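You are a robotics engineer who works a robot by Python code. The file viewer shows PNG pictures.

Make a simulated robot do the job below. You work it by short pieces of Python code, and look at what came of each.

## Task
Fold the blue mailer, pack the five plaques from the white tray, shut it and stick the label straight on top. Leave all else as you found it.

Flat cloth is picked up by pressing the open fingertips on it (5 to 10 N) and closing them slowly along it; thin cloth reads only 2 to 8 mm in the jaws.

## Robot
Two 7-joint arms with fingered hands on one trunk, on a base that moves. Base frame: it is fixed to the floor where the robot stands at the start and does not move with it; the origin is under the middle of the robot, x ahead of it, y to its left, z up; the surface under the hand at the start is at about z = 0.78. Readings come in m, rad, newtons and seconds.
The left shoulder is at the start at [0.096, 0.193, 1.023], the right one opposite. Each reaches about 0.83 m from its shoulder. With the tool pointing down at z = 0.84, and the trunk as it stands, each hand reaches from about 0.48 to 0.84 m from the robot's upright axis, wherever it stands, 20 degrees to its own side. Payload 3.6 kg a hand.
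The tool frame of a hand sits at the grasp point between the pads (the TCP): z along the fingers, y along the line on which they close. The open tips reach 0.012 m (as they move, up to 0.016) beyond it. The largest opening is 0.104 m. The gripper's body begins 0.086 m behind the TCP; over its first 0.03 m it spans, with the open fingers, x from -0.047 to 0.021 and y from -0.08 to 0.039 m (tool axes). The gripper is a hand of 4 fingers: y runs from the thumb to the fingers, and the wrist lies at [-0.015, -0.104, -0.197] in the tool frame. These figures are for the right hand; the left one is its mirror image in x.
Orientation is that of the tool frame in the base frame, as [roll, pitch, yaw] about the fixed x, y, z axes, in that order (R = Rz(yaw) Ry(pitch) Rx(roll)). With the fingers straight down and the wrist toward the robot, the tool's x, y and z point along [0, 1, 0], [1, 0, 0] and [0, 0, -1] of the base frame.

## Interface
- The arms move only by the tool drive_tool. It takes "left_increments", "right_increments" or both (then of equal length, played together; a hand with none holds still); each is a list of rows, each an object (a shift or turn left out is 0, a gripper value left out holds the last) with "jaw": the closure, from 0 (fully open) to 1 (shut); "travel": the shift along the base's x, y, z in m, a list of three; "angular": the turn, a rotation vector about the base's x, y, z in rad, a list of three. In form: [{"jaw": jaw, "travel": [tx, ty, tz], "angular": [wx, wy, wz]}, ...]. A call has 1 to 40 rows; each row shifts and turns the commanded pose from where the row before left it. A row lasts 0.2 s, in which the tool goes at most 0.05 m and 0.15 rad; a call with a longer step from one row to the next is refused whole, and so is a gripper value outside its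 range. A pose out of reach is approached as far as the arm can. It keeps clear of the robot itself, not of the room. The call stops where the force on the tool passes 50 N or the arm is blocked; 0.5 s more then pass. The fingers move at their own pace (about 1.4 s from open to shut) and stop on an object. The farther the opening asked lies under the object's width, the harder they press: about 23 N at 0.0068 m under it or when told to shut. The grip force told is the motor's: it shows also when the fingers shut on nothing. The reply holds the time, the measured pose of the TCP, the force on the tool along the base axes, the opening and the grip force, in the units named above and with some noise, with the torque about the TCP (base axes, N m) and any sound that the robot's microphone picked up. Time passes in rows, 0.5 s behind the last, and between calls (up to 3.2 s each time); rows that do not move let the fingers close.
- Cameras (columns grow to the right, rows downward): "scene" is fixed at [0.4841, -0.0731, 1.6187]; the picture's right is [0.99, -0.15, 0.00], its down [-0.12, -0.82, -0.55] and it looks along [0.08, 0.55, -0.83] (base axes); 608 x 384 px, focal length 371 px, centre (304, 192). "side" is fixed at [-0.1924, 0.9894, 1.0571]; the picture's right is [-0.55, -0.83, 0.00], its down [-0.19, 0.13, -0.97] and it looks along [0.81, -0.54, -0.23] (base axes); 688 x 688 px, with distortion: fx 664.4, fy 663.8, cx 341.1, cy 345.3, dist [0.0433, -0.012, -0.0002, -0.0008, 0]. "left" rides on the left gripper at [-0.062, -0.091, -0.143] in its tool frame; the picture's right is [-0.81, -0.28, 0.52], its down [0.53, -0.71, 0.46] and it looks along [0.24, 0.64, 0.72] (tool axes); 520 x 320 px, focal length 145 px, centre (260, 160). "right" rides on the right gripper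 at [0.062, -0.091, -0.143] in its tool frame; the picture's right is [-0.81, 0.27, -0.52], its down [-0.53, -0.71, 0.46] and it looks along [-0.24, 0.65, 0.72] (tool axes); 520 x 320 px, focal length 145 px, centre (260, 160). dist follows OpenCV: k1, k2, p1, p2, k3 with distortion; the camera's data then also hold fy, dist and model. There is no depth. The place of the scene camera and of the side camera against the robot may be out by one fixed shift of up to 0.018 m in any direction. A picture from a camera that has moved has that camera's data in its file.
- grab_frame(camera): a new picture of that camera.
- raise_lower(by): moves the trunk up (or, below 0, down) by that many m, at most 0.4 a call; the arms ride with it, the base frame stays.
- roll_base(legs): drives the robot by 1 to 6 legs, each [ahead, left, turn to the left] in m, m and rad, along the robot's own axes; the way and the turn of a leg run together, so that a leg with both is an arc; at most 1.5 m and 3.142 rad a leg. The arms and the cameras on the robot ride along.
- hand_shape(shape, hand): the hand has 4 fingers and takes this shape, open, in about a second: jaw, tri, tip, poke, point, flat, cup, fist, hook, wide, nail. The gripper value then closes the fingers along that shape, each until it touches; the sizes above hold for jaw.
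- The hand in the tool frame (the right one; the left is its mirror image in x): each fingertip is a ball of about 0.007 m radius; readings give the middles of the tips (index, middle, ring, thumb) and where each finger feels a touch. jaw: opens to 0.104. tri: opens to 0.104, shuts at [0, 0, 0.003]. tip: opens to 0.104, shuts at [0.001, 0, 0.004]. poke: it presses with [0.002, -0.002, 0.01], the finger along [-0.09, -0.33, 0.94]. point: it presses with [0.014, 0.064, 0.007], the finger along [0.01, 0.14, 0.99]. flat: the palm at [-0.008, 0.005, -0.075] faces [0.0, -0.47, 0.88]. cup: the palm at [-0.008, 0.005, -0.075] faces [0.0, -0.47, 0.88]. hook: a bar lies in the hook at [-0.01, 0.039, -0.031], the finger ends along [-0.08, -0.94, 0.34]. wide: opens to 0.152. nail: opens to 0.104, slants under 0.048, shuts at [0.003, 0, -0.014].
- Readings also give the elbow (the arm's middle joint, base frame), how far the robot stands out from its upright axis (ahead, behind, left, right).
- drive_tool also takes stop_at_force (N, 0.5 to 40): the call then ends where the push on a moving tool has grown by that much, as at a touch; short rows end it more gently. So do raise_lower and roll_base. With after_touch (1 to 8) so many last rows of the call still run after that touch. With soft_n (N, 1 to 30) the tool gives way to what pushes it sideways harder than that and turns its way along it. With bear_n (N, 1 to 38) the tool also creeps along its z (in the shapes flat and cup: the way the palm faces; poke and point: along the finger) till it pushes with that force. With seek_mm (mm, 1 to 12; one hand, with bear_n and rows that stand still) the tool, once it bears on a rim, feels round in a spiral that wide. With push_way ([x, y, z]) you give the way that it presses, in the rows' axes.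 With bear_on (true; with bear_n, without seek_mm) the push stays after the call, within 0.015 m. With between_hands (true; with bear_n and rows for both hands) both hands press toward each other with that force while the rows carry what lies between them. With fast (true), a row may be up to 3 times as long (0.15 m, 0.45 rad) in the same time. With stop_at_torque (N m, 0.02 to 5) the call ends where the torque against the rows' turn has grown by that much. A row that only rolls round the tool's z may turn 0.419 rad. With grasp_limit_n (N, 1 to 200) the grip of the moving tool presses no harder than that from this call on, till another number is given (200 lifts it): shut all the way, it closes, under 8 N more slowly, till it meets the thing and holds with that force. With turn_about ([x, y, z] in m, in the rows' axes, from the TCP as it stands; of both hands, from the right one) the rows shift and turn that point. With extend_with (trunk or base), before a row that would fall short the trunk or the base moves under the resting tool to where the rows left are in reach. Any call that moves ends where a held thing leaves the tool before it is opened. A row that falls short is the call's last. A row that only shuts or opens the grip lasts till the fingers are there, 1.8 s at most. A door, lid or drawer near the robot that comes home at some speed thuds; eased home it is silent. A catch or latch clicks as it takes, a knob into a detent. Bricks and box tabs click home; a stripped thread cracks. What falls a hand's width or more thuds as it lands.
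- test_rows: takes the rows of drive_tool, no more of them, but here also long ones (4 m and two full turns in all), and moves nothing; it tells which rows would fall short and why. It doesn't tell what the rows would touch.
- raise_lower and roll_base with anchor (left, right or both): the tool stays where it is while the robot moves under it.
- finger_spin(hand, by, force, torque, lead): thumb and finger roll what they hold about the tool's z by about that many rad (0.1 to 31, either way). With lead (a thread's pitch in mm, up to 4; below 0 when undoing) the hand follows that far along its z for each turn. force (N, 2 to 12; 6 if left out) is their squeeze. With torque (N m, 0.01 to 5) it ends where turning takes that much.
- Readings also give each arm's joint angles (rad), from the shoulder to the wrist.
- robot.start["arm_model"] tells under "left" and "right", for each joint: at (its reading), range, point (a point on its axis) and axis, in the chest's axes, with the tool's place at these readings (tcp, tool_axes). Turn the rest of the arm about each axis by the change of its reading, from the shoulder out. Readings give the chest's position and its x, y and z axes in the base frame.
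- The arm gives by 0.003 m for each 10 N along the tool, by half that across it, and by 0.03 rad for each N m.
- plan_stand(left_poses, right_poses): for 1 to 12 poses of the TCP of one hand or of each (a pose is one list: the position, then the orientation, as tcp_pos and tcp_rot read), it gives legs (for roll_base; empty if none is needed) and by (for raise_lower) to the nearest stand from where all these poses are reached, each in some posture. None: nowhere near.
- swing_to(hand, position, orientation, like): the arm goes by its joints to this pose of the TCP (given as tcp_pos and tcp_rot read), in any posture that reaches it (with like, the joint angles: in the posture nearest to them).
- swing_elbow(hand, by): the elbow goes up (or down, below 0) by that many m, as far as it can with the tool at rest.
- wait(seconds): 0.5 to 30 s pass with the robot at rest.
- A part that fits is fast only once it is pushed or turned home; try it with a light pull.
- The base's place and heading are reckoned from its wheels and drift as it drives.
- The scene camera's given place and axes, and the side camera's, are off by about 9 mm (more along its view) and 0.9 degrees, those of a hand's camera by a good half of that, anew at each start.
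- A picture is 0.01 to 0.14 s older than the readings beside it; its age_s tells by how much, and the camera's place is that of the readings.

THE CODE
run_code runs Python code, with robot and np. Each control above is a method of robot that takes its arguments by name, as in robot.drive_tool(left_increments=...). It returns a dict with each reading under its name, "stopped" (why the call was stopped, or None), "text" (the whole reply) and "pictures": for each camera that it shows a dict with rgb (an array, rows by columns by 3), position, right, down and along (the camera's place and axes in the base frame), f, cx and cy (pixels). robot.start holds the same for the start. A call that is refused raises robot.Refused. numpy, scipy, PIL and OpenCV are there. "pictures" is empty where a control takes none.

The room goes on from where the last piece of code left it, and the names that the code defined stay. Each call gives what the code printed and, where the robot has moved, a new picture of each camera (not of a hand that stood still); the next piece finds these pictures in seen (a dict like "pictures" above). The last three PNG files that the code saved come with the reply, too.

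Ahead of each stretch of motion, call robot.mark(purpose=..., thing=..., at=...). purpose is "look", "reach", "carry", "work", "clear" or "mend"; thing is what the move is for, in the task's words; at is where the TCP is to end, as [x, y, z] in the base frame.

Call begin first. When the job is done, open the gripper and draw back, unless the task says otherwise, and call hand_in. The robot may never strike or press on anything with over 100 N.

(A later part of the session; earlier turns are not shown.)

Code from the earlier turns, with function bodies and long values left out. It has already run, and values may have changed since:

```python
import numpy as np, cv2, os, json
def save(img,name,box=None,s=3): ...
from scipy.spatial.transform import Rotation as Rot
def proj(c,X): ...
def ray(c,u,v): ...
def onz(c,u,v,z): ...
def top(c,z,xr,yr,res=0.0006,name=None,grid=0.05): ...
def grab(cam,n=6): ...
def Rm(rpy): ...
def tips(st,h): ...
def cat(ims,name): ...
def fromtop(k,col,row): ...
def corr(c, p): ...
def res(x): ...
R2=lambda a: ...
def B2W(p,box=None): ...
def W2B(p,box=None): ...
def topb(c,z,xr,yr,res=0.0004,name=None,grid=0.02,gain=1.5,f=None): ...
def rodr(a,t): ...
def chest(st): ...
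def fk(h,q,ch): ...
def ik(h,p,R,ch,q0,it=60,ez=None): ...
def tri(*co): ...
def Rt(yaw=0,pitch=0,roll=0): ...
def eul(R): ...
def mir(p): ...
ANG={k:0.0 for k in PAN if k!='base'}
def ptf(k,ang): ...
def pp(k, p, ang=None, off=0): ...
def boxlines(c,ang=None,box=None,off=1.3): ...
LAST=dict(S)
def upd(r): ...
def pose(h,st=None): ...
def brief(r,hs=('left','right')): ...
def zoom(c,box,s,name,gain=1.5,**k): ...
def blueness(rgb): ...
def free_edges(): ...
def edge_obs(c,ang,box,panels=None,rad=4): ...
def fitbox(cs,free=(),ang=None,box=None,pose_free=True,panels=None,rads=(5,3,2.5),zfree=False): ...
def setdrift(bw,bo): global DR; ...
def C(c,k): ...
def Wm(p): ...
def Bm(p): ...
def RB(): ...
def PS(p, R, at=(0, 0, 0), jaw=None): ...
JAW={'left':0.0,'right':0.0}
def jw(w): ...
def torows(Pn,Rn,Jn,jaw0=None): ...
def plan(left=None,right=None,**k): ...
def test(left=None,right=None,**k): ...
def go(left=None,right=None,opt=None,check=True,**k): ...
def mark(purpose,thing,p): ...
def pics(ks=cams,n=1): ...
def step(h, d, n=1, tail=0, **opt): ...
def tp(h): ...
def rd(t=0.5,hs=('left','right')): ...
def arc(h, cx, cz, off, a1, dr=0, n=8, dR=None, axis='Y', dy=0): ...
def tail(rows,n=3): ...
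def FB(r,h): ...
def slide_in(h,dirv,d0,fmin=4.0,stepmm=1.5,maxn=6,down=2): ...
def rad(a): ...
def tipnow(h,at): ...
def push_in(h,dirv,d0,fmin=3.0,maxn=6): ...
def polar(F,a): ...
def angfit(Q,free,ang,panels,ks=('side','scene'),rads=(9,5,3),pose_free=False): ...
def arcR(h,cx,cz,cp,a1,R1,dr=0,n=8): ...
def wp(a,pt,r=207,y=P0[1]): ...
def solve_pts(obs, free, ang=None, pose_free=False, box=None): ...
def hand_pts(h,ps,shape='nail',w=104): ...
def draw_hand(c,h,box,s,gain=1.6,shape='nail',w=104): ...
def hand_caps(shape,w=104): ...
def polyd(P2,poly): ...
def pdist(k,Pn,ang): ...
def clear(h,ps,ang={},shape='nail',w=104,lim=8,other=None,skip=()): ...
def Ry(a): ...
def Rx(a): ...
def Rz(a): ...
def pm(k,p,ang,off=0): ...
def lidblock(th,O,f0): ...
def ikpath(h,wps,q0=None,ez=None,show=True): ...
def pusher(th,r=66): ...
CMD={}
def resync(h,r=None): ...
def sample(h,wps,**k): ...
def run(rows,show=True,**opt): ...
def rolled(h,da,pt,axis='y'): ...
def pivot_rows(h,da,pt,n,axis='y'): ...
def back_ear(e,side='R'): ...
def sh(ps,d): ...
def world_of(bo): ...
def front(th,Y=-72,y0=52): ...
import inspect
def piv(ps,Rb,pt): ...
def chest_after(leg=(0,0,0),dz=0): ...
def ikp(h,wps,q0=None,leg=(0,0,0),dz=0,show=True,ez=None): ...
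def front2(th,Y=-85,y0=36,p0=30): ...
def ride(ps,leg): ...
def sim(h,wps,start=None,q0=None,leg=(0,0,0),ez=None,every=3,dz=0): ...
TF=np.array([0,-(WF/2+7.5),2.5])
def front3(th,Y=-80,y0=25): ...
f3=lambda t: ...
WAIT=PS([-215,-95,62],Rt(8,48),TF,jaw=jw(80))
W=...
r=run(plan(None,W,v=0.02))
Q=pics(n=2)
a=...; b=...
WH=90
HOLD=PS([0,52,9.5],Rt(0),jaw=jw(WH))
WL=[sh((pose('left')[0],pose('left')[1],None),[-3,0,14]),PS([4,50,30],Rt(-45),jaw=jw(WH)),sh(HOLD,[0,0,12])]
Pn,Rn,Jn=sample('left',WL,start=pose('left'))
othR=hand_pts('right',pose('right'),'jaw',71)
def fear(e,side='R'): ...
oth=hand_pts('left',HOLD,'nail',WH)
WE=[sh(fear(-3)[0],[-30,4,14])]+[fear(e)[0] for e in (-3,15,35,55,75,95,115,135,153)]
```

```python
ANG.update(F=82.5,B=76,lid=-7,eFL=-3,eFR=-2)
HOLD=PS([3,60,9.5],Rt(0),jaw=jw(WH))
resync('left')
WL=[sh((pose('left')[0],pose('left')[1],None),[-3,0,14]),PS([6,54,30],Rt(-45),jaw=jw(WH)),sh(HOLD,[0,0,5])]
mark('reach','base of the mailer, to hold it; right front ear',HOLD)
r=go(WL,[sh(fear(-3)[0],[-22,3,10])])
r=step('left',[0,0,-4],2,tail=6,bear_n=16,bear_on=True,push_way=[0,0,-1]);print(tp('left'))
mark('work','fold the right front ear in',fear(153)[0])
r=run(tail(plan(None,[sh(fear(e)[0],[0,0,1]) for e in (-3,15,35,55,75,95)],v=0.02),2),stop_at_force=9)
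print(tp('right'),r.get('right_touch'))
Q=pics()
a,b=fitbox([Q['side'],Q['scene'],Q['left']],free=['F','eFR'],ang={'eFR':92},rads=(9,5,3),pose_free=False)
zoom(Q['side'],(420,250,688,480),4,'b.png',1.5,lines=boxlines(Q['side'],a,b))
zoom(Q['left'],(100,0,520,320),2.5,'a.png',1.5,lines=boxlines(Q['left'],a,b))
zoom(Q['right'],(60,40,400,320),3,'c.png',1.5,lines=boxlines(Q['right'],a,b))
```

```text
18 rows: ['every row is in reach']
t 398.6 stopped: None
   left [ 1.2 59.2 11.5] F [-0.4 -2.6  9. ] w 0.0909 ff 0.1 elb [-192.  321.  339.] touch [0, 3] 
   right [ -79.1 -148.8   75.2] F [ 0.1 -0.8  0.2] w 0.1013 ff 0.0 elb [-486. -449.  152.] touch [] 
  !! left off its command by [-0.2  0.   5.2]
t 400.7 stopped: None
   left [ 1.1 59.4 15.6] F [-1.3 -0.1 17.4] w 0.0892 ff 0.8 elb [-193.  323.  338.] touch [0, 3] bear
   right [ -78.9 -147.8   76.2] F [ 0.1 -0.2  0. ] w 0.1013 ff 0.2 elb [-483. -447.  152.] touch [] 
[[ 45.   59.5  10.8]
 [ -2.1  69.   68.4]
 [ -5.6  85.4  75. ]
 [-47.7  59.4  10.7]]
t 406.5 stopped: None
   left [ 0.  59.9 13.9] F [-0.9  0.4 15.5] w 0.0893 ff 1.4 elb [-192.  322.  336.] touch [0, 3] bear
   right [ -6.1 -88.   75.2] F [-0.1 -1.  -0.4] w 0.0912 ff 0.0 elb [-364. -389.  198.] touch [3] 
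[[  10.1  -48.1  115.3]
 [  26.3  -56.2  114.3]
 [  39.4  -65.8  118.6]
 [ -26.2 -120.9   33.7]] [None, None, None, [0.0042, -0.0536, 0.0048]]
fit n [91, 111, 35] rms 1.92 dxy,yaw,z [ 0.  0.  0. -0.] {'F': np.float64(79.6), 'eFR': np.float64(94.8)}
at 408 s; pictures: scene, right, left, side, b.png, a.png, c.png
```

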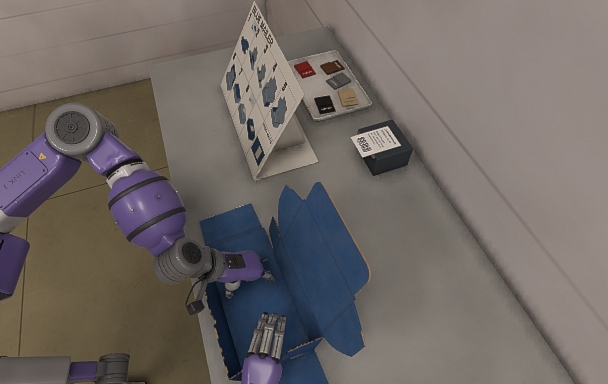

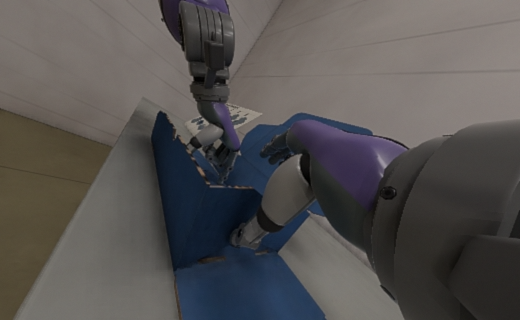

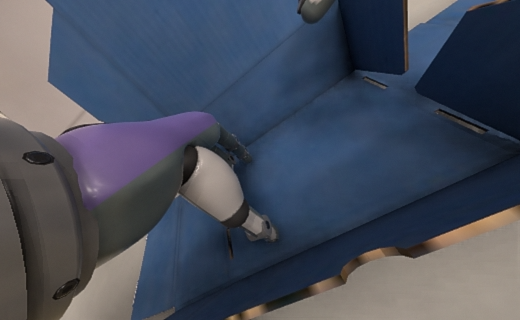

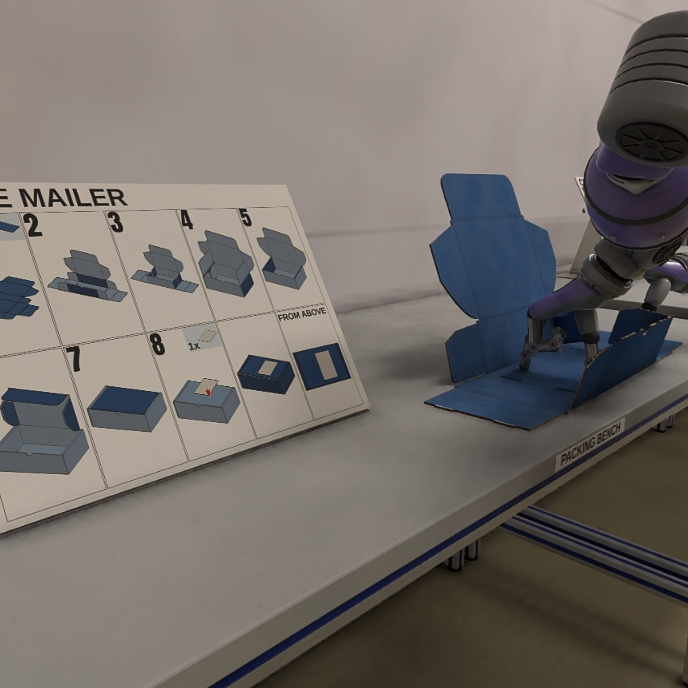

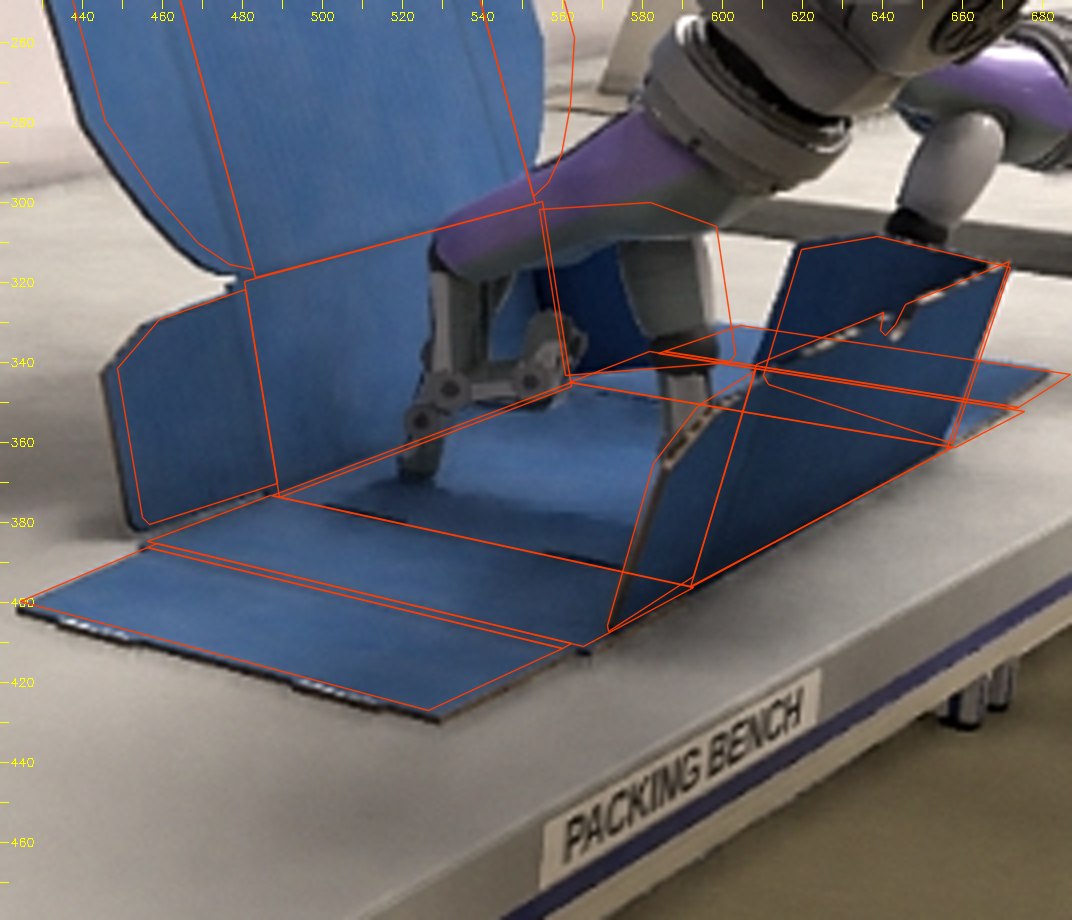

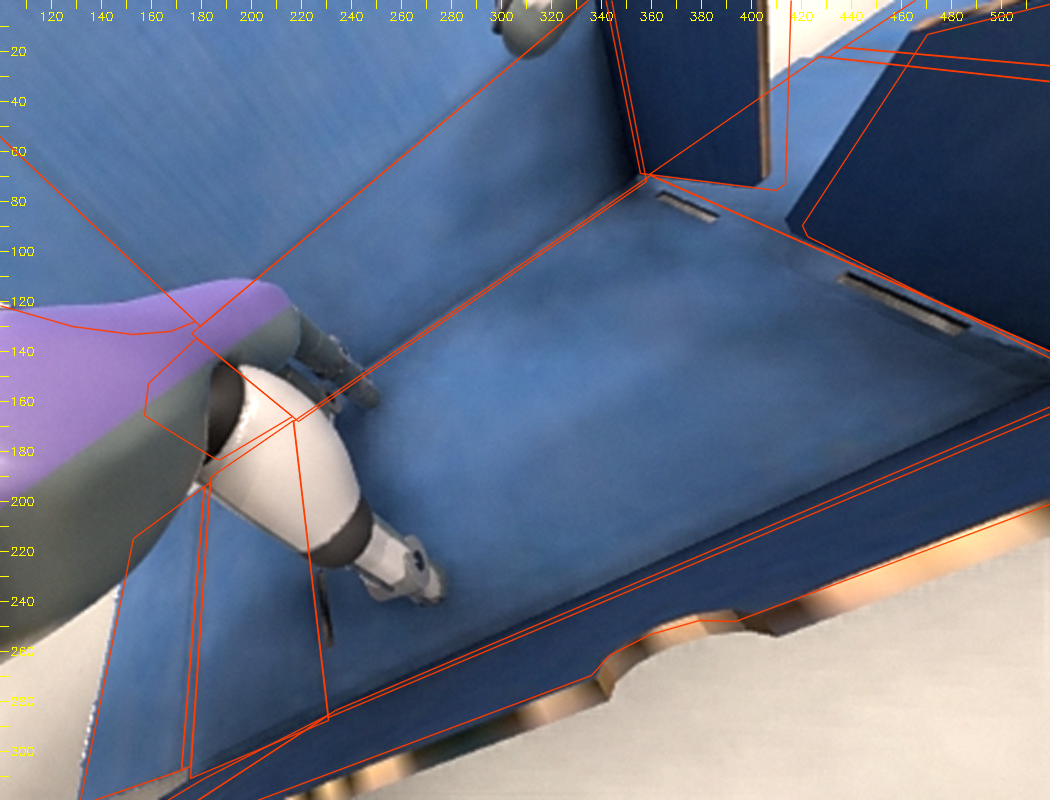

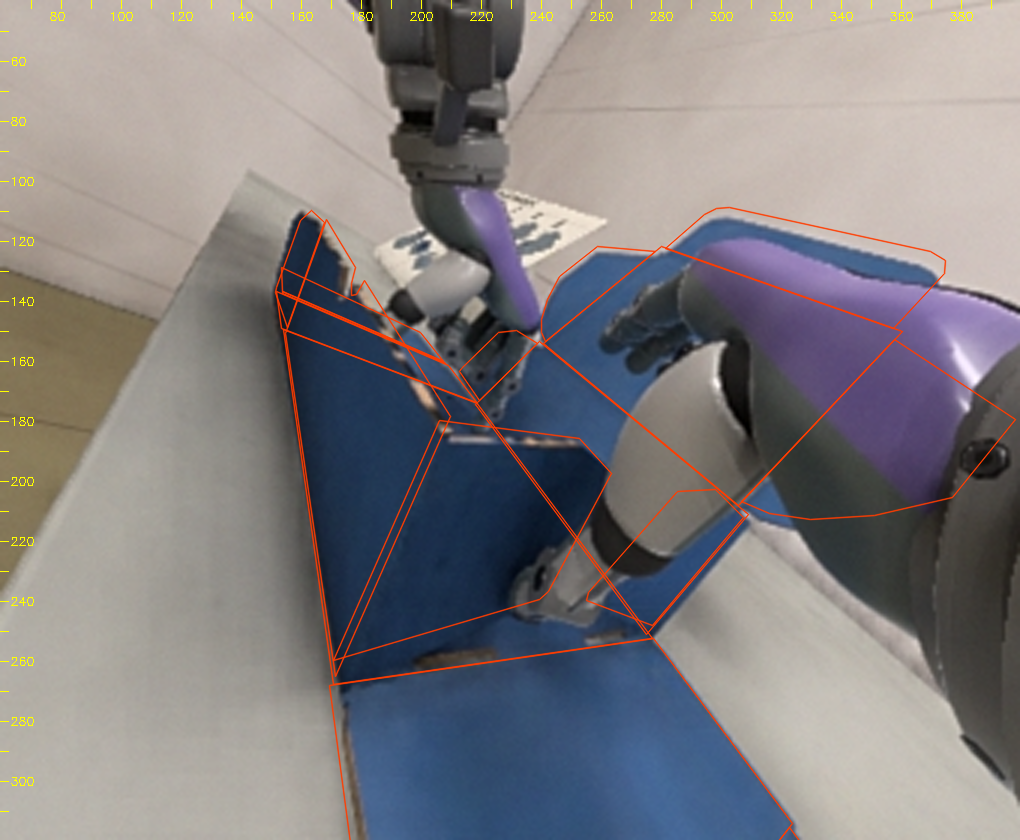

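```python
a,b=fitbox([Q['side'],Q['scene'],Q['left']],free=['F','eFR','B','eBR','eFL','eBL','lid'],ang={'eFR':95,'F':80},rads=(10,6,4,3))
BOX=b;ANG.update({k:a[k] for k in('B','eBR','eFL','eBL','lid')})
def fear(e,side='R'):
    s=-1 if side=='R' else 1
    th=np.interp(e,[-10,5,40,90,150],[82,86,84,80,76]);hgt=np.interp(e,[-10,70,130],[19,19,24]);rho=np.interp(e,[-10,60,160],[56,54,52])
    ang={'F':th,'eF'+side:e};p=pm('eF'+side,[-76-hgt,s*(116.5+rho)],ang,-9)
    w=np.interp(e,[-10,100,155],[104,100,88])
    R=Rt(-s*np.interp(e,[-10,40,90,155],[30,40,58,76]),np.interp(e,[-10,90,155],[48,46,46]))
    return PS(p,R,(0,-(w/2+7.5),2),jaw=jw(w)),ang,p,w
oth=hand_pts('left',pose('left'),'nail',WH)
for e in (110,130,145,155):
    ps,ang,p,w=fear(e);print(e,p.round(),clear('right',ps,ang,'jaw',w,lim=8,other=oth))
r=run(tail(plan(None,[sh(fear(e)[0],[0,0,1]) for e in (115,135,152)],v=0.02),2),stop_at_force=9)
print(tp('right'),r.get('right_touch'))
Q=pics()
a,b=fitbox([Q['side'],Q['scene'],Q['left']],free=['F','eFR'],ang={'eFR':150,'F':76},rads=(12,7,4,3),pose_free=False)
zoom(Q['side'],(420,250,688,480),4,'b.png',1.5,lines=boxlines(Q['side'],a,b))
zoom(Q['left'],(100,0,520,320),2.5,'a.png',1.5,lines=boxlines(Q['left'],a,b))
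zoom(Q['right'],(60,40,400,320),3,'c.png',1.5,lines=boxlines(Q['right'],a,b))
```

```text
fit n [182, 190, 30] rms 1.06 dxy,yaw,z [0.62 7.7  1.19 0.  ] {'F': np.float64(79.6), 'eFR': np.float64(84.6), 'B': np.float64(74.6), 'eBR': np.float64(110.3), 'eFL': np.float64(-9.3), 'eBL': np.float64(-6.8), 'lid': np.float64(-6.5)}
110 [ -29. -107.   34.] ['th-eFR -0']
130 [-36. -90.  35.] ['th-eFR 0']
145 [-45. -79.  33.] ['th-eFR 0', 'f-other th 39']
155 [-53. -73.  32.] ['th-eFR 0', 'f-other th 33']
t 413.4 stopped: None
   left [-1.2 52.4 13.9] F [-0.5 -0.4 15.2] w 0.09 ff 6.0 elb [-187.  319.  336.] touch [0, 3] bear
   right [-41.8 -43.4  71.8] F [0.5 0.3 0.4] w 0.0899 ff 0.0 elb [-343. -355.  197.] touch [3] 
[[-37.3  -4.3 105.4]
 [-21.6  -8.8 105. ]
 [ -5.6 -14.7 109.5]
 [-52.6 -84.9  27.4]] [None, None, None, [0.0067, -0.062, 0.0031]]
fit n [179, 174, 28] rms 0.97 dxy,yaw,z [ 0.  0. -0.  0.] {'F': np.float64(75.7), 'eFR': np.float64(150.0)}
at 413 s; pictures: scene, right, side, b.png, a.png, c.png
```

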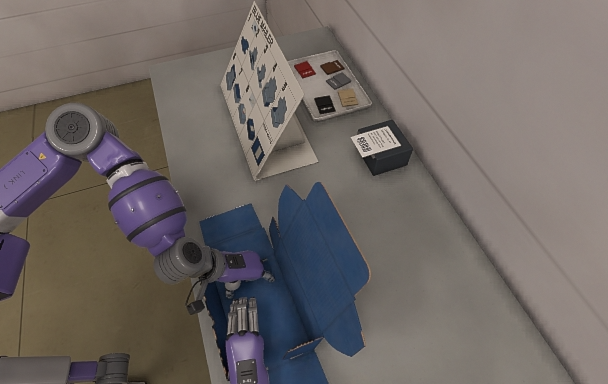

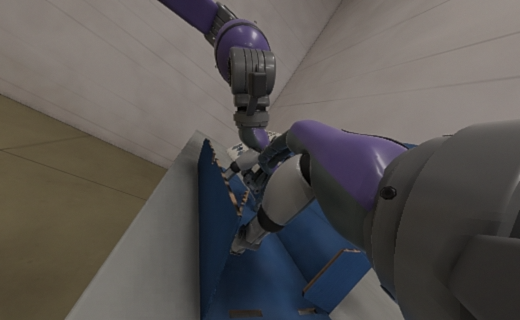

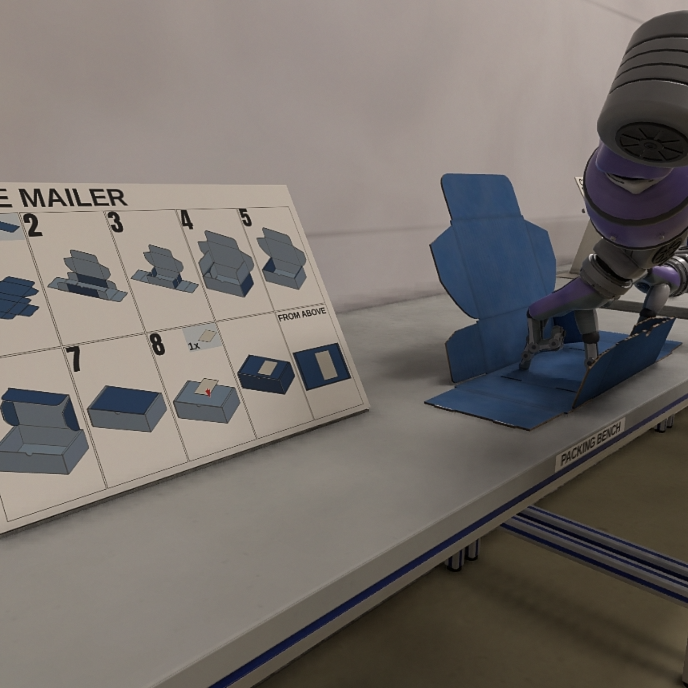

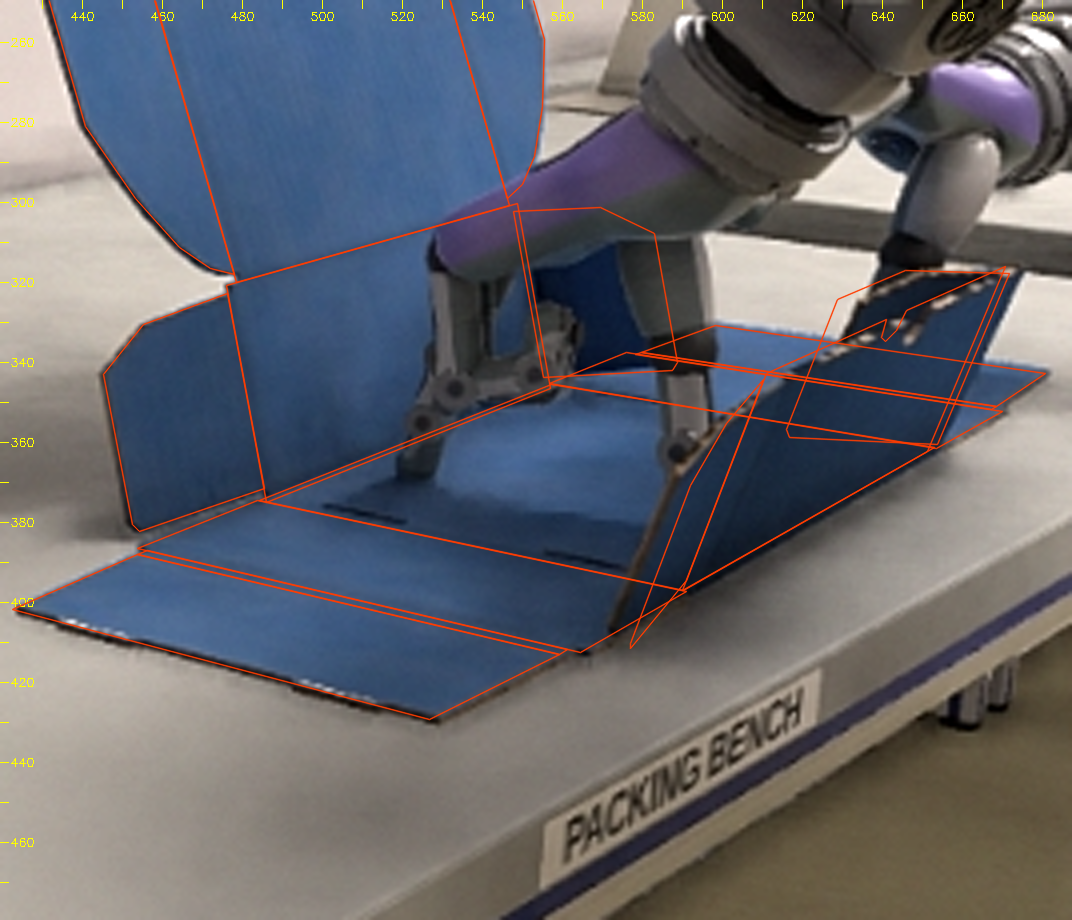

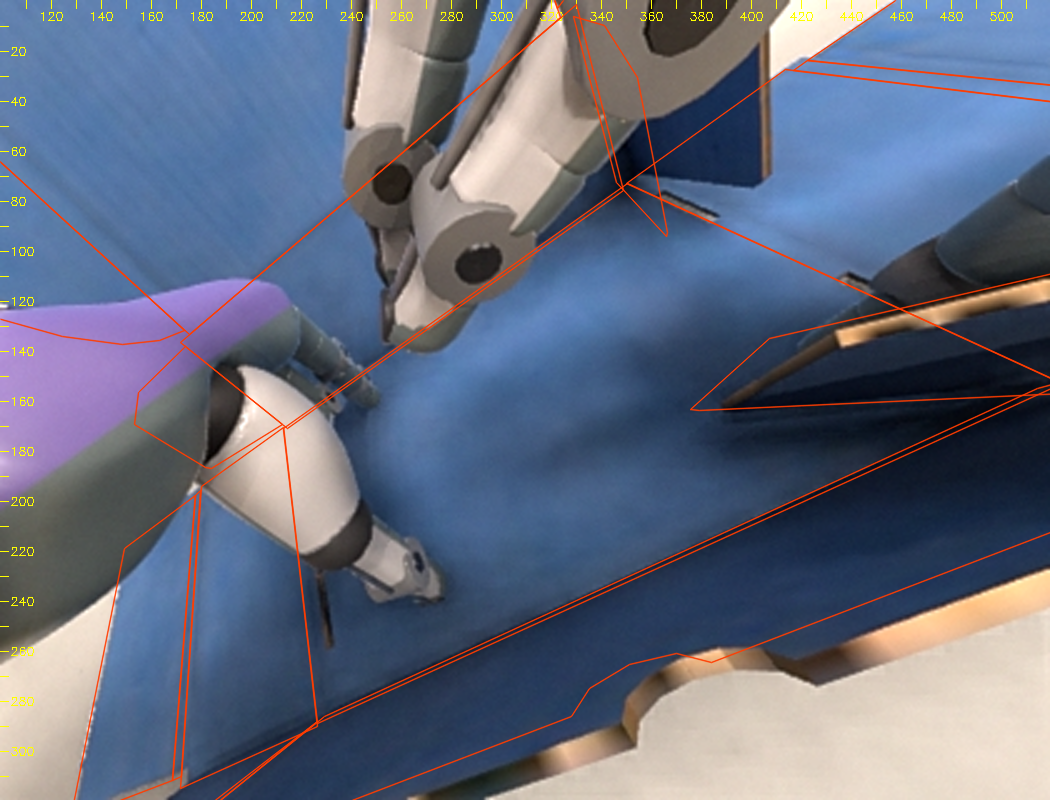

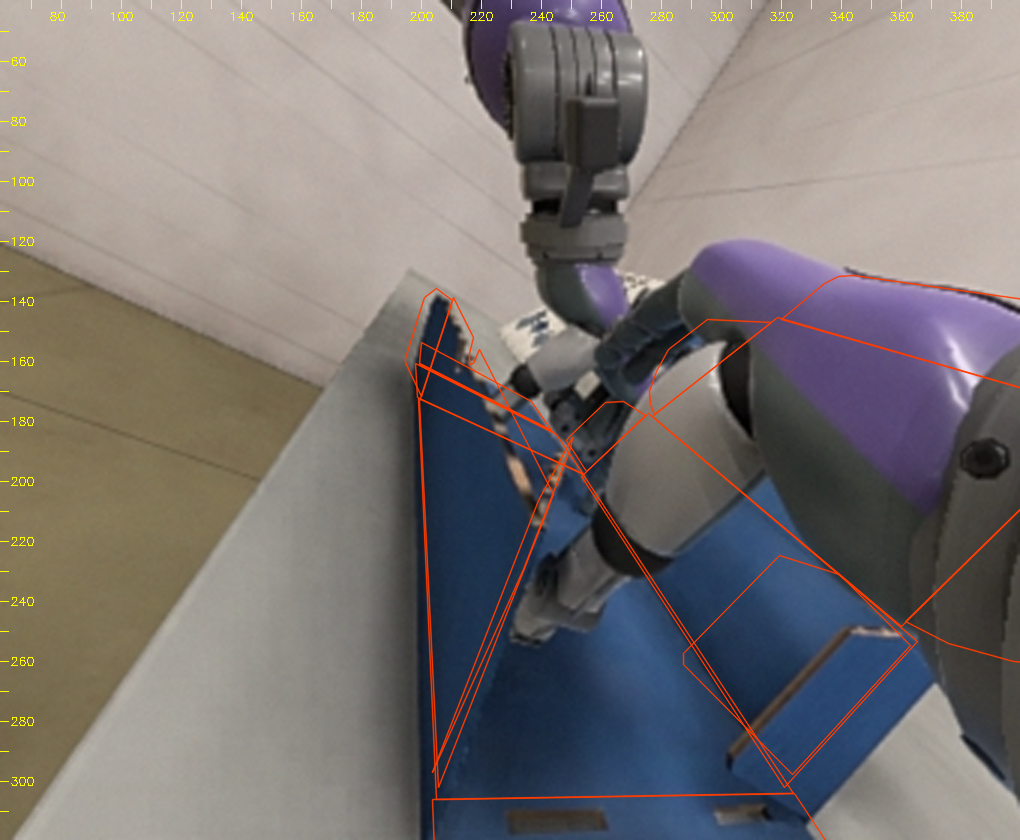

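```python
OUT=PS([-40,-215,45],Rt(68,46),(0,-52,2),jaw=jw(70))
mark('clear','right front ear',OUT)
W=[sh(fear(e)[0],[0,0,2]) for e in (135,115,95)]+[sh(fear(75)[0],[0,-8,6]),OUT]
r=go(None,W,v=0.025)
Q=pics(n=2)
SLOT=[np.array([[x-14,y-1.7],[x+14,y-1.7],[x+14,y+1.7],[x-14,y+1.7],[x-14,y-1.7]]) for x in(-40,40) for y in(-114,114)]
def allines(c,a=None,b=None): return boxlines(c,a,b)+[proj(c,B2W(pp('base',s,a,1.3),b)) for s in SLOT]
a={**ANG,'F':82,'eFR':86,'eBR':90,'eFL':-3}
zoom(Q['left'],(100,0,520,320),2.5,'a.png',1.5,lines=allines(Q['left'],a))
zoom(Q['right'],(100,40,440,320),3,'c.png',1.5,lines=allines(Q['right'],a))
zoom(Q['scene'],(180,170,400,384),4.5,'b.png',1.4,lines=allines(Q['scene'],a))
```

```text
8 rows: ['every row is in reach']
t 415.5 stopped: None
   left [-1.1 52.6 14.4] F [-0.2 -0.8 15.2] w 0.0866 ff 0.9 elb [-189.  318.  336.] touch [0, 3] bear
   right [ -28.4 -183.3   83.5] F [ 0.5 -0.7 -0.1] w 0.0739 ff 8.7 elb [-378. -389.  201.] touch [] 
at 415 s; pictures: scene, right, left, side, a.png, c.png, b.png
```

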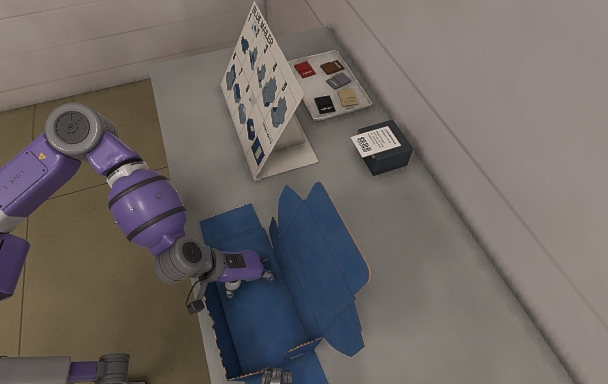

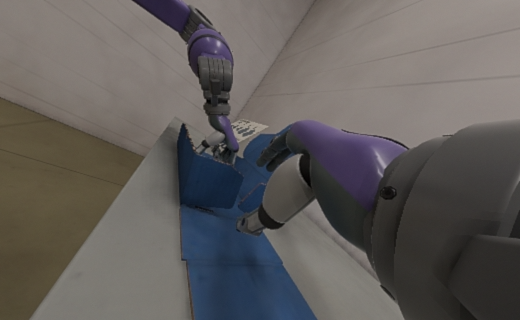

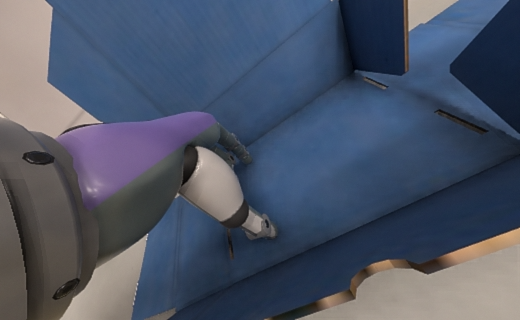

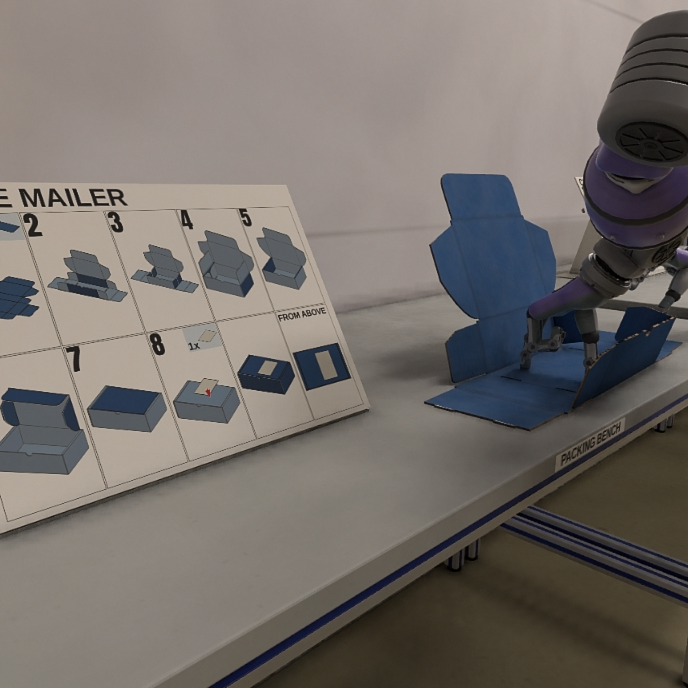

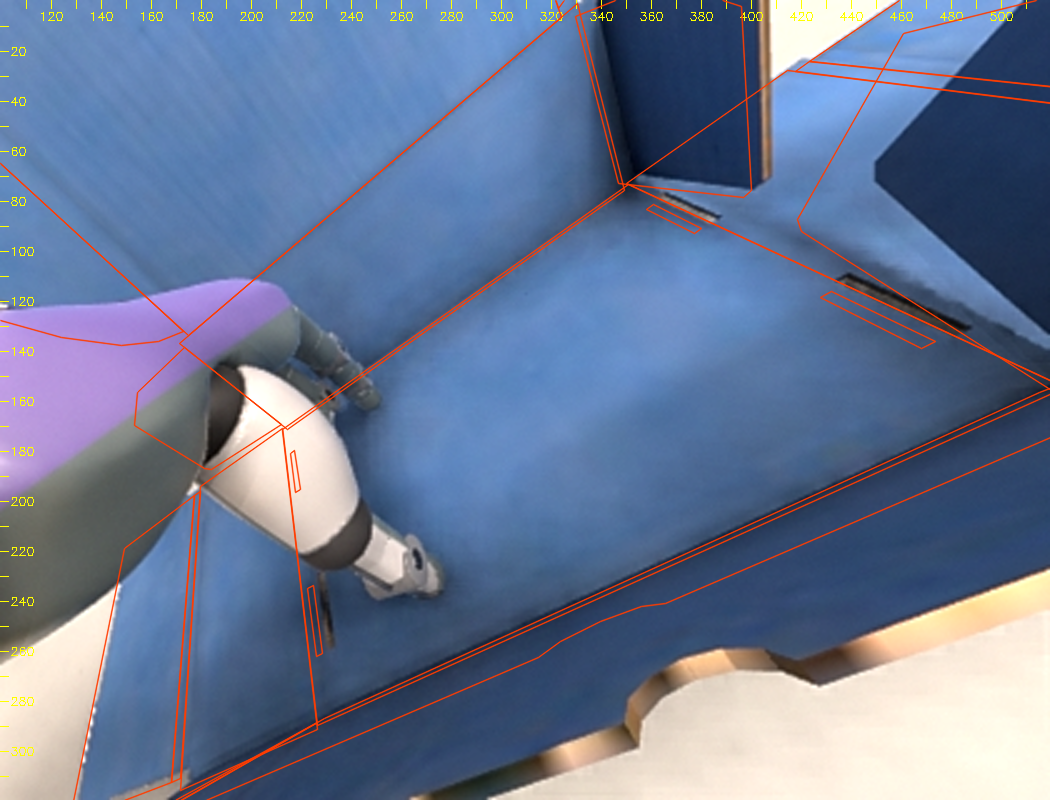

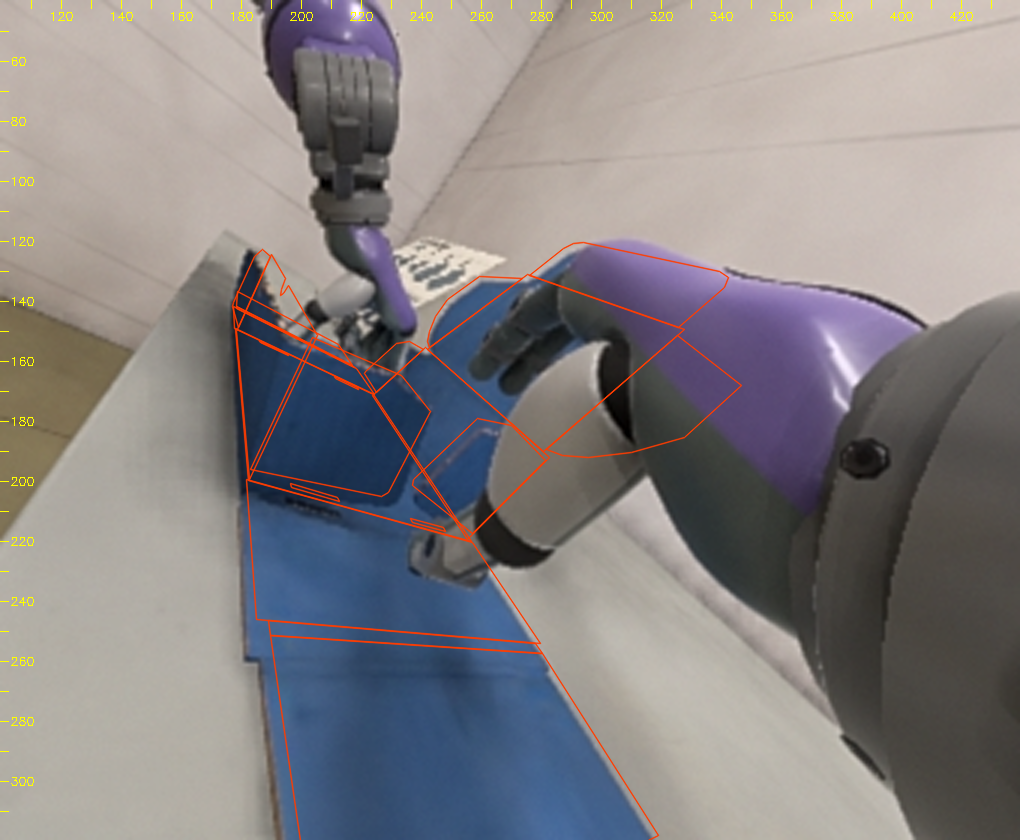

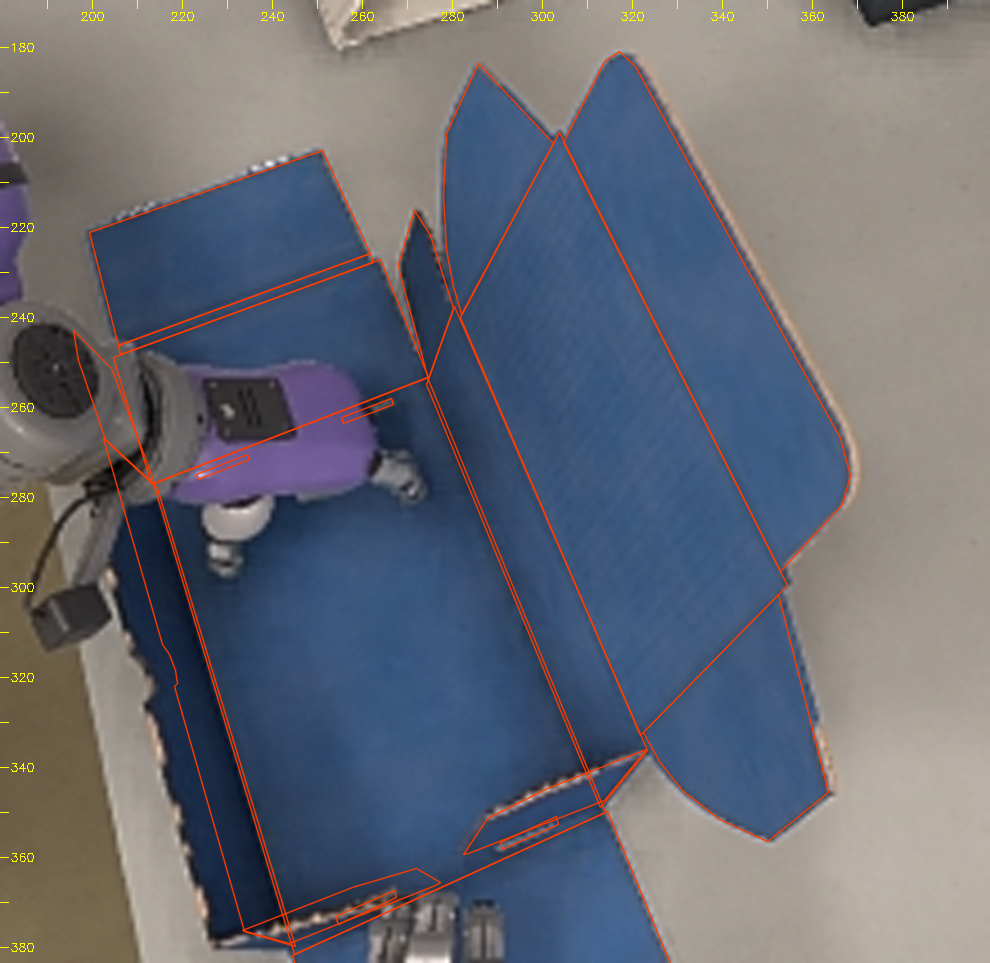

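```python
L=Q['left'];Rr=Q['right']
obs=[(L,'base',(54,-114),(366.0,77.3)),(L,'base',(26,-114),(387.7,86.5)),(L,'base',(-26,-114),(436.1,110.5)),(L,'base',(-54,-114),(486.5,131.3)),(L,'base',(-54,114),(232.1,257.7)),
 (L,'eFR',(-81.5,-188),(449.7,65.7)),(L,'F',(-153,10),(354.5,297.7)),(L,'F',(-153,-10),(427.7,272.9)),(L,'eBR',(82,-188),(405.7,72.9))]
a,b=solve_pts(obs,['F','eFR','eBR'],{'F':73,'eFR':82,'eBR':88,'B':75},pose_free=True)
a_,b_=solve_pts([(Rr,'sR',(-77,-198),(181.3,259.7)),(Rr,'base',(-26,-114),(213.7,212)),(Rr,'base',(-54,-114),(195.3,207)),(Rr,'sR',(77,-198),(282.3,263.3))],[],pose_free=True)
a2,b2=fitbox([Q['side'],Q['scene']],free=['B','lid','F','eFL','eBL'],ang=a,panels=['base','sL','iL','tL','sR','B','lid','wL','wR','tuck','eBL','F','eFL'],rads=(4,3))
bw=world_of(b2);BOX=b;setdrift(bw,BOX);ANG.update({k:float(a2[k]) for k in a2});print(ANG)
Q=pics()
zoom(Q['left'],(100,0,520,320),2.5,'a.png',1.5,lines=allines(Q['left']))
zoom(Q['side'],(420,160,688,480),3,'b.png',1.5,lines=allines(Q['side']))
print(tp('left'),tp('right'))
```

```text
{'F': 72.9, 'eFR': 81.5, 'eBR': 93.2} [ 2.9 -8.2 -0.3] res [ 0.5  1.  -1.   1.   3.9  1.5 -3.4  0.4  1.8 -0.8  0.3  0.6  5.  -1.5
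 -3.5  1.4  0.3  0.5]
{} [  2.  -14.1  -0.5] res [ 0.2 -0.3 -1.4 -0.3  0.1  0.2  1.3 -0. ]
fit n [166, 179] rms 0.78 dxy,yaw,z [-0.08  0.59  0.    0.  ] {'B': np.float64(74.9), 'lid': np.float64(-6.9), 'F': np.float64(73.5), 'eFL': np.float64(-5.5), 'eBL': np.float64(-6.7)}
{'F': 73.47586288087588, 'B': 74.93560631832572, 'lid': -6.868221469842951, 'tuck': 1.6627242652036283, 'eFL': -5.50664180414214, 'eBL': -6.7430919596600285, 'wL': 1.8275404856992976, 'sL': 0.0, 'tL': 0.0, 'iL': 0.0, 'eFR': 81.4782541647874, 'eBR': 93.15530744271427, 'wR': 2.9950775393816347, 'sR': 0.0, 'tR': 0.0, 'iR': 0.0}
[[ 45.9  62.   10.8]
 [ -5.9  71.5  65. ]
 [ -7.6  87.   73.6]
 [-49.4  61.9  11.2]] [[ -22.4 -142.5  110.3]
 [  -5.3 -147.6  113.1]
 [   8.5 -156.8  113.4]
 [ -37.5 -198.2   51.6]]
at 415 s; pictures: a.png, b.png
```

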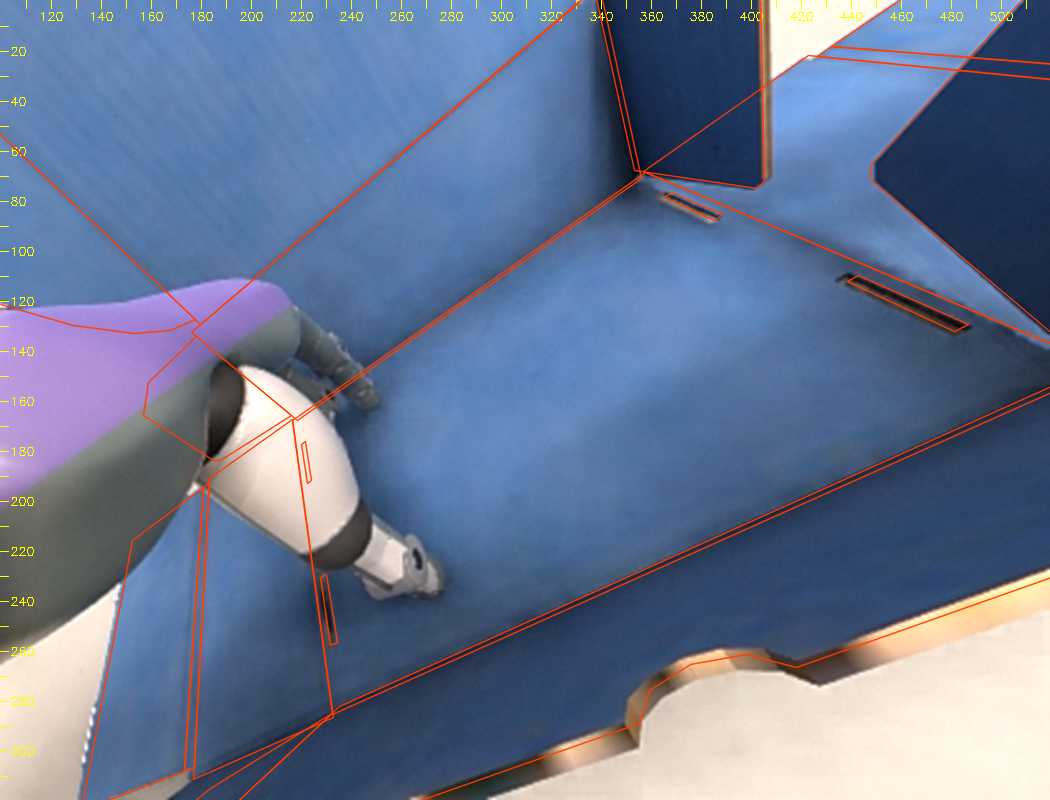

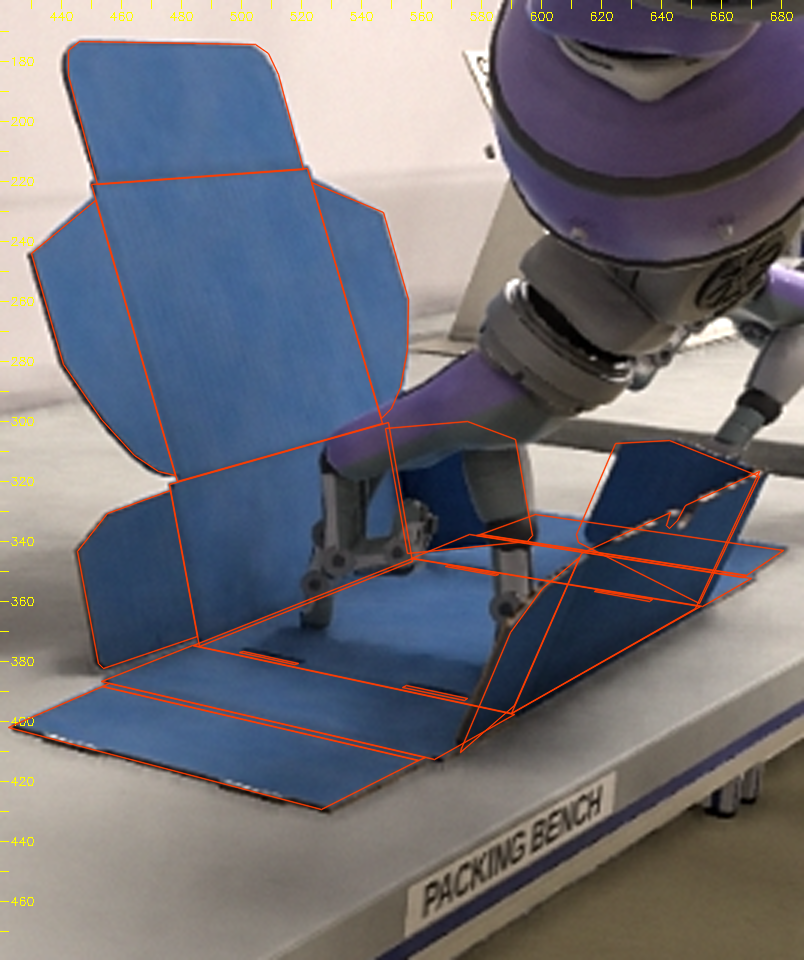

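```python
OFFR=np.array([-1,-6,0.])
def rot_about(ps,deg,pt=(0,0,0)):
    Q_=Rot.from_euler('z',deg,degrees=True).as_matrix();c=Wm(pt);return (c+Q_@(ps[0]-c),Q_@ps[1],ps[2] if len(ps)>2 else None)
Rp=Rt(20,14)
G0=PS(np.array([-91,-72,100])+OFFR,Rp,jaw=jw(46));G1=PS(np.array([-91,-72,58])+OFFR,Rp,jaw=jw(46));G2=PS(np.array([-79,-72,58])+OFFR,Rp,jaw=1.0)
Gm=PS(np.array([-62,-150,118])+OFFR,Rt(45,30),jaw=jw(50))
oth=hand_pts('left',pose('left'),'nail',WH)
Pn,Rn,Jn=sample('right',[Gm,G0,G1])
for i in range(len(Pn)):print(i,Bm(Pn[i]).round(),clear('right',sh((Pn[i],Rn[i].as_matrix()),-OFFR),{},'jaw',104*(1-Jn[i]),lim=12,other=oth))
print(clear('right',sh(G2,-OFFR),{'F':88},'jaw',4,lim=12,other=oth))
lp=(CMD['left'][0],CMD['left'][1],None)
WR=[Gm,G0,G1,G2]+[rot_about(G2,-d) for d in(10,20,30,40)];WL=[lp]*4+[rot_about(lp,-d) for d in(10,20,30,40)]
print(test(None,WR[:4]))
rows={}
for h,W in(('left',WL),('right',WR)):
    Ps=np.array([CMD[h][0]]+[w[0] for w in W]);Rs=Rot.from_matrix([CMD[h][1]]+[w[1] for w in W]);rows[h+'_increments']=torows(Ps,Rs,np.full(len(Ps),JAW[h]))
print(robot.test_rows(**rows)['text'])
q=sim('right',WR,ez=0.98,every=3)
print(LAST['left_touch'],LAST['left_fingertips']);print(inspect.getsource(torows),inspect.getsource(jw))
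```

```text
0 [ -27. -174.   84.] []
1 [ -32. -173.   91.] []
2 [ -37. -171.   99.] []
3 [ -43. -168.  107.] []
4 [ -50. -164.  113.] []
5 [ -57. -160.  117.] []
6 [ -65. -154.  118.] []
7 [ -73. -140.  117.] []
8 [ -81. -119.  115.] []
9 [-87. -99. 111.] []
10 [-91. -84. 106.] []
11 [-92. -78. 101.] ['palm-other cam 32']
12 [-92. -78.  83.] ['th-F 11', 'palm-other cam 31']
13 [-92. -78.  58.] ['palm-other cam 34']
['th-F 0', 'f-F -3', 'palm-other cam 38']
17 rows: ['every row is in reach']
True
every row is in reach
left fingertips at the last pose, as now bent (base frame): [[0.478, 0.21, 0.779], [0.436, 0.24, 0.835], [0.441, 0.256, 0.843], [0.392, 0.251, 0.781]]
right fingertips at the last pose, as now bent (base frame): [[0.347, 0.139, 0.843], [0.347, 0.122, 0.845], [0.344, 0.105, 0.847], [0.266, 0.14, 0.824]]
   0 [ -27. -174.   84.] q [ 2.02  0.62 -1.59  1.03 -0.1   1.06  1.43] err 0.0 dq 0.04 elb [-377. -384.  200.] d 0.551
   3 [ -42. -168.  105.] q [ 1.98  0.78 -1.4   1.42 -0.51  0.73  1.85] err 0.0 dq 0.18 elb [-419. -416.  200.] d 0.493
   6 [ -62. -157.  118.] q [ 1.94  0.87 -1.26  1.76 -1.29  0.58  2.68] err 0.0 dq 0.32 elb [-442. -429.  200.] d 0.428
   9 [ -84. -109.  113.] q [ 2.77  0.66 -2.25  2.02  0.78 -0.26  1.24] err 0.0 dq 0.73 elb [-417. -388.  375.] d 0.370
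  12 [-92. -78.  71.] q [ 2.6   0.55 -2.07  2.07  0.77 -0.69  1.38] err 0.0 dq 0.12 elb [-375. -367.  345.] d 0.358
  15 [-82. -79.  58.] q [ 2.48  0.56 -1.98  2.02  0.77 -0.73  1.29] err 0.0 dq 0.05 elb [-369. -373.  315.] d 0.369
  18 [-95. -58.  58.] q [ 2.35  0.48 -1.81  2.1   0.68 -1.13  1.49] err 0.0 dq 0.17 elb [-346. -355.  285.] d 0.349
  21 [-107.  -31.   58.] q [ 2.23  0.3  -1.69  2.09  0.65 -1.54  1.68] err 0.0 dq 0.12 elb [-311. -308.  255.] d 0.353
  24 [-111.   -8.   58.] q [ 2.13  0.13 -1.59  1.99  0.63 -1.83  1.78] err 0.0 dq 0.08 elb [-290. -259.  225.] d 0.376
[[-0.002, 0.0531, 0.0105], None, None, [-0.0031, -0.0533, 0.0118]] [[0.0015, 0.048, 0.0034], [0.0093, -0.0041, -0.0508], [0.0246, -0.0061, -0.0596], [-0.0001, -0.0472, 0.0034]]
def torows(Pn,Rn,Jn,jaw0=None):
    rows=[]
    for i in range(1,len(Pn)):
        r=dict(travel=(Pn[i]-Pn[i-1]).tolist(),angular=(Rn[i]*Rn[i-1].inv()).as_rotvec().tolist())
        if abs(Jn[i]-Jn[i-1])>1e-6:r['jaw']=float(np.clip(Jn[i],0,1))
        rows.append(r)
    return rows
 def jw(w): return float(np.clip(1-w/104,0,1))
at 415 s; pictures: scene, side
```

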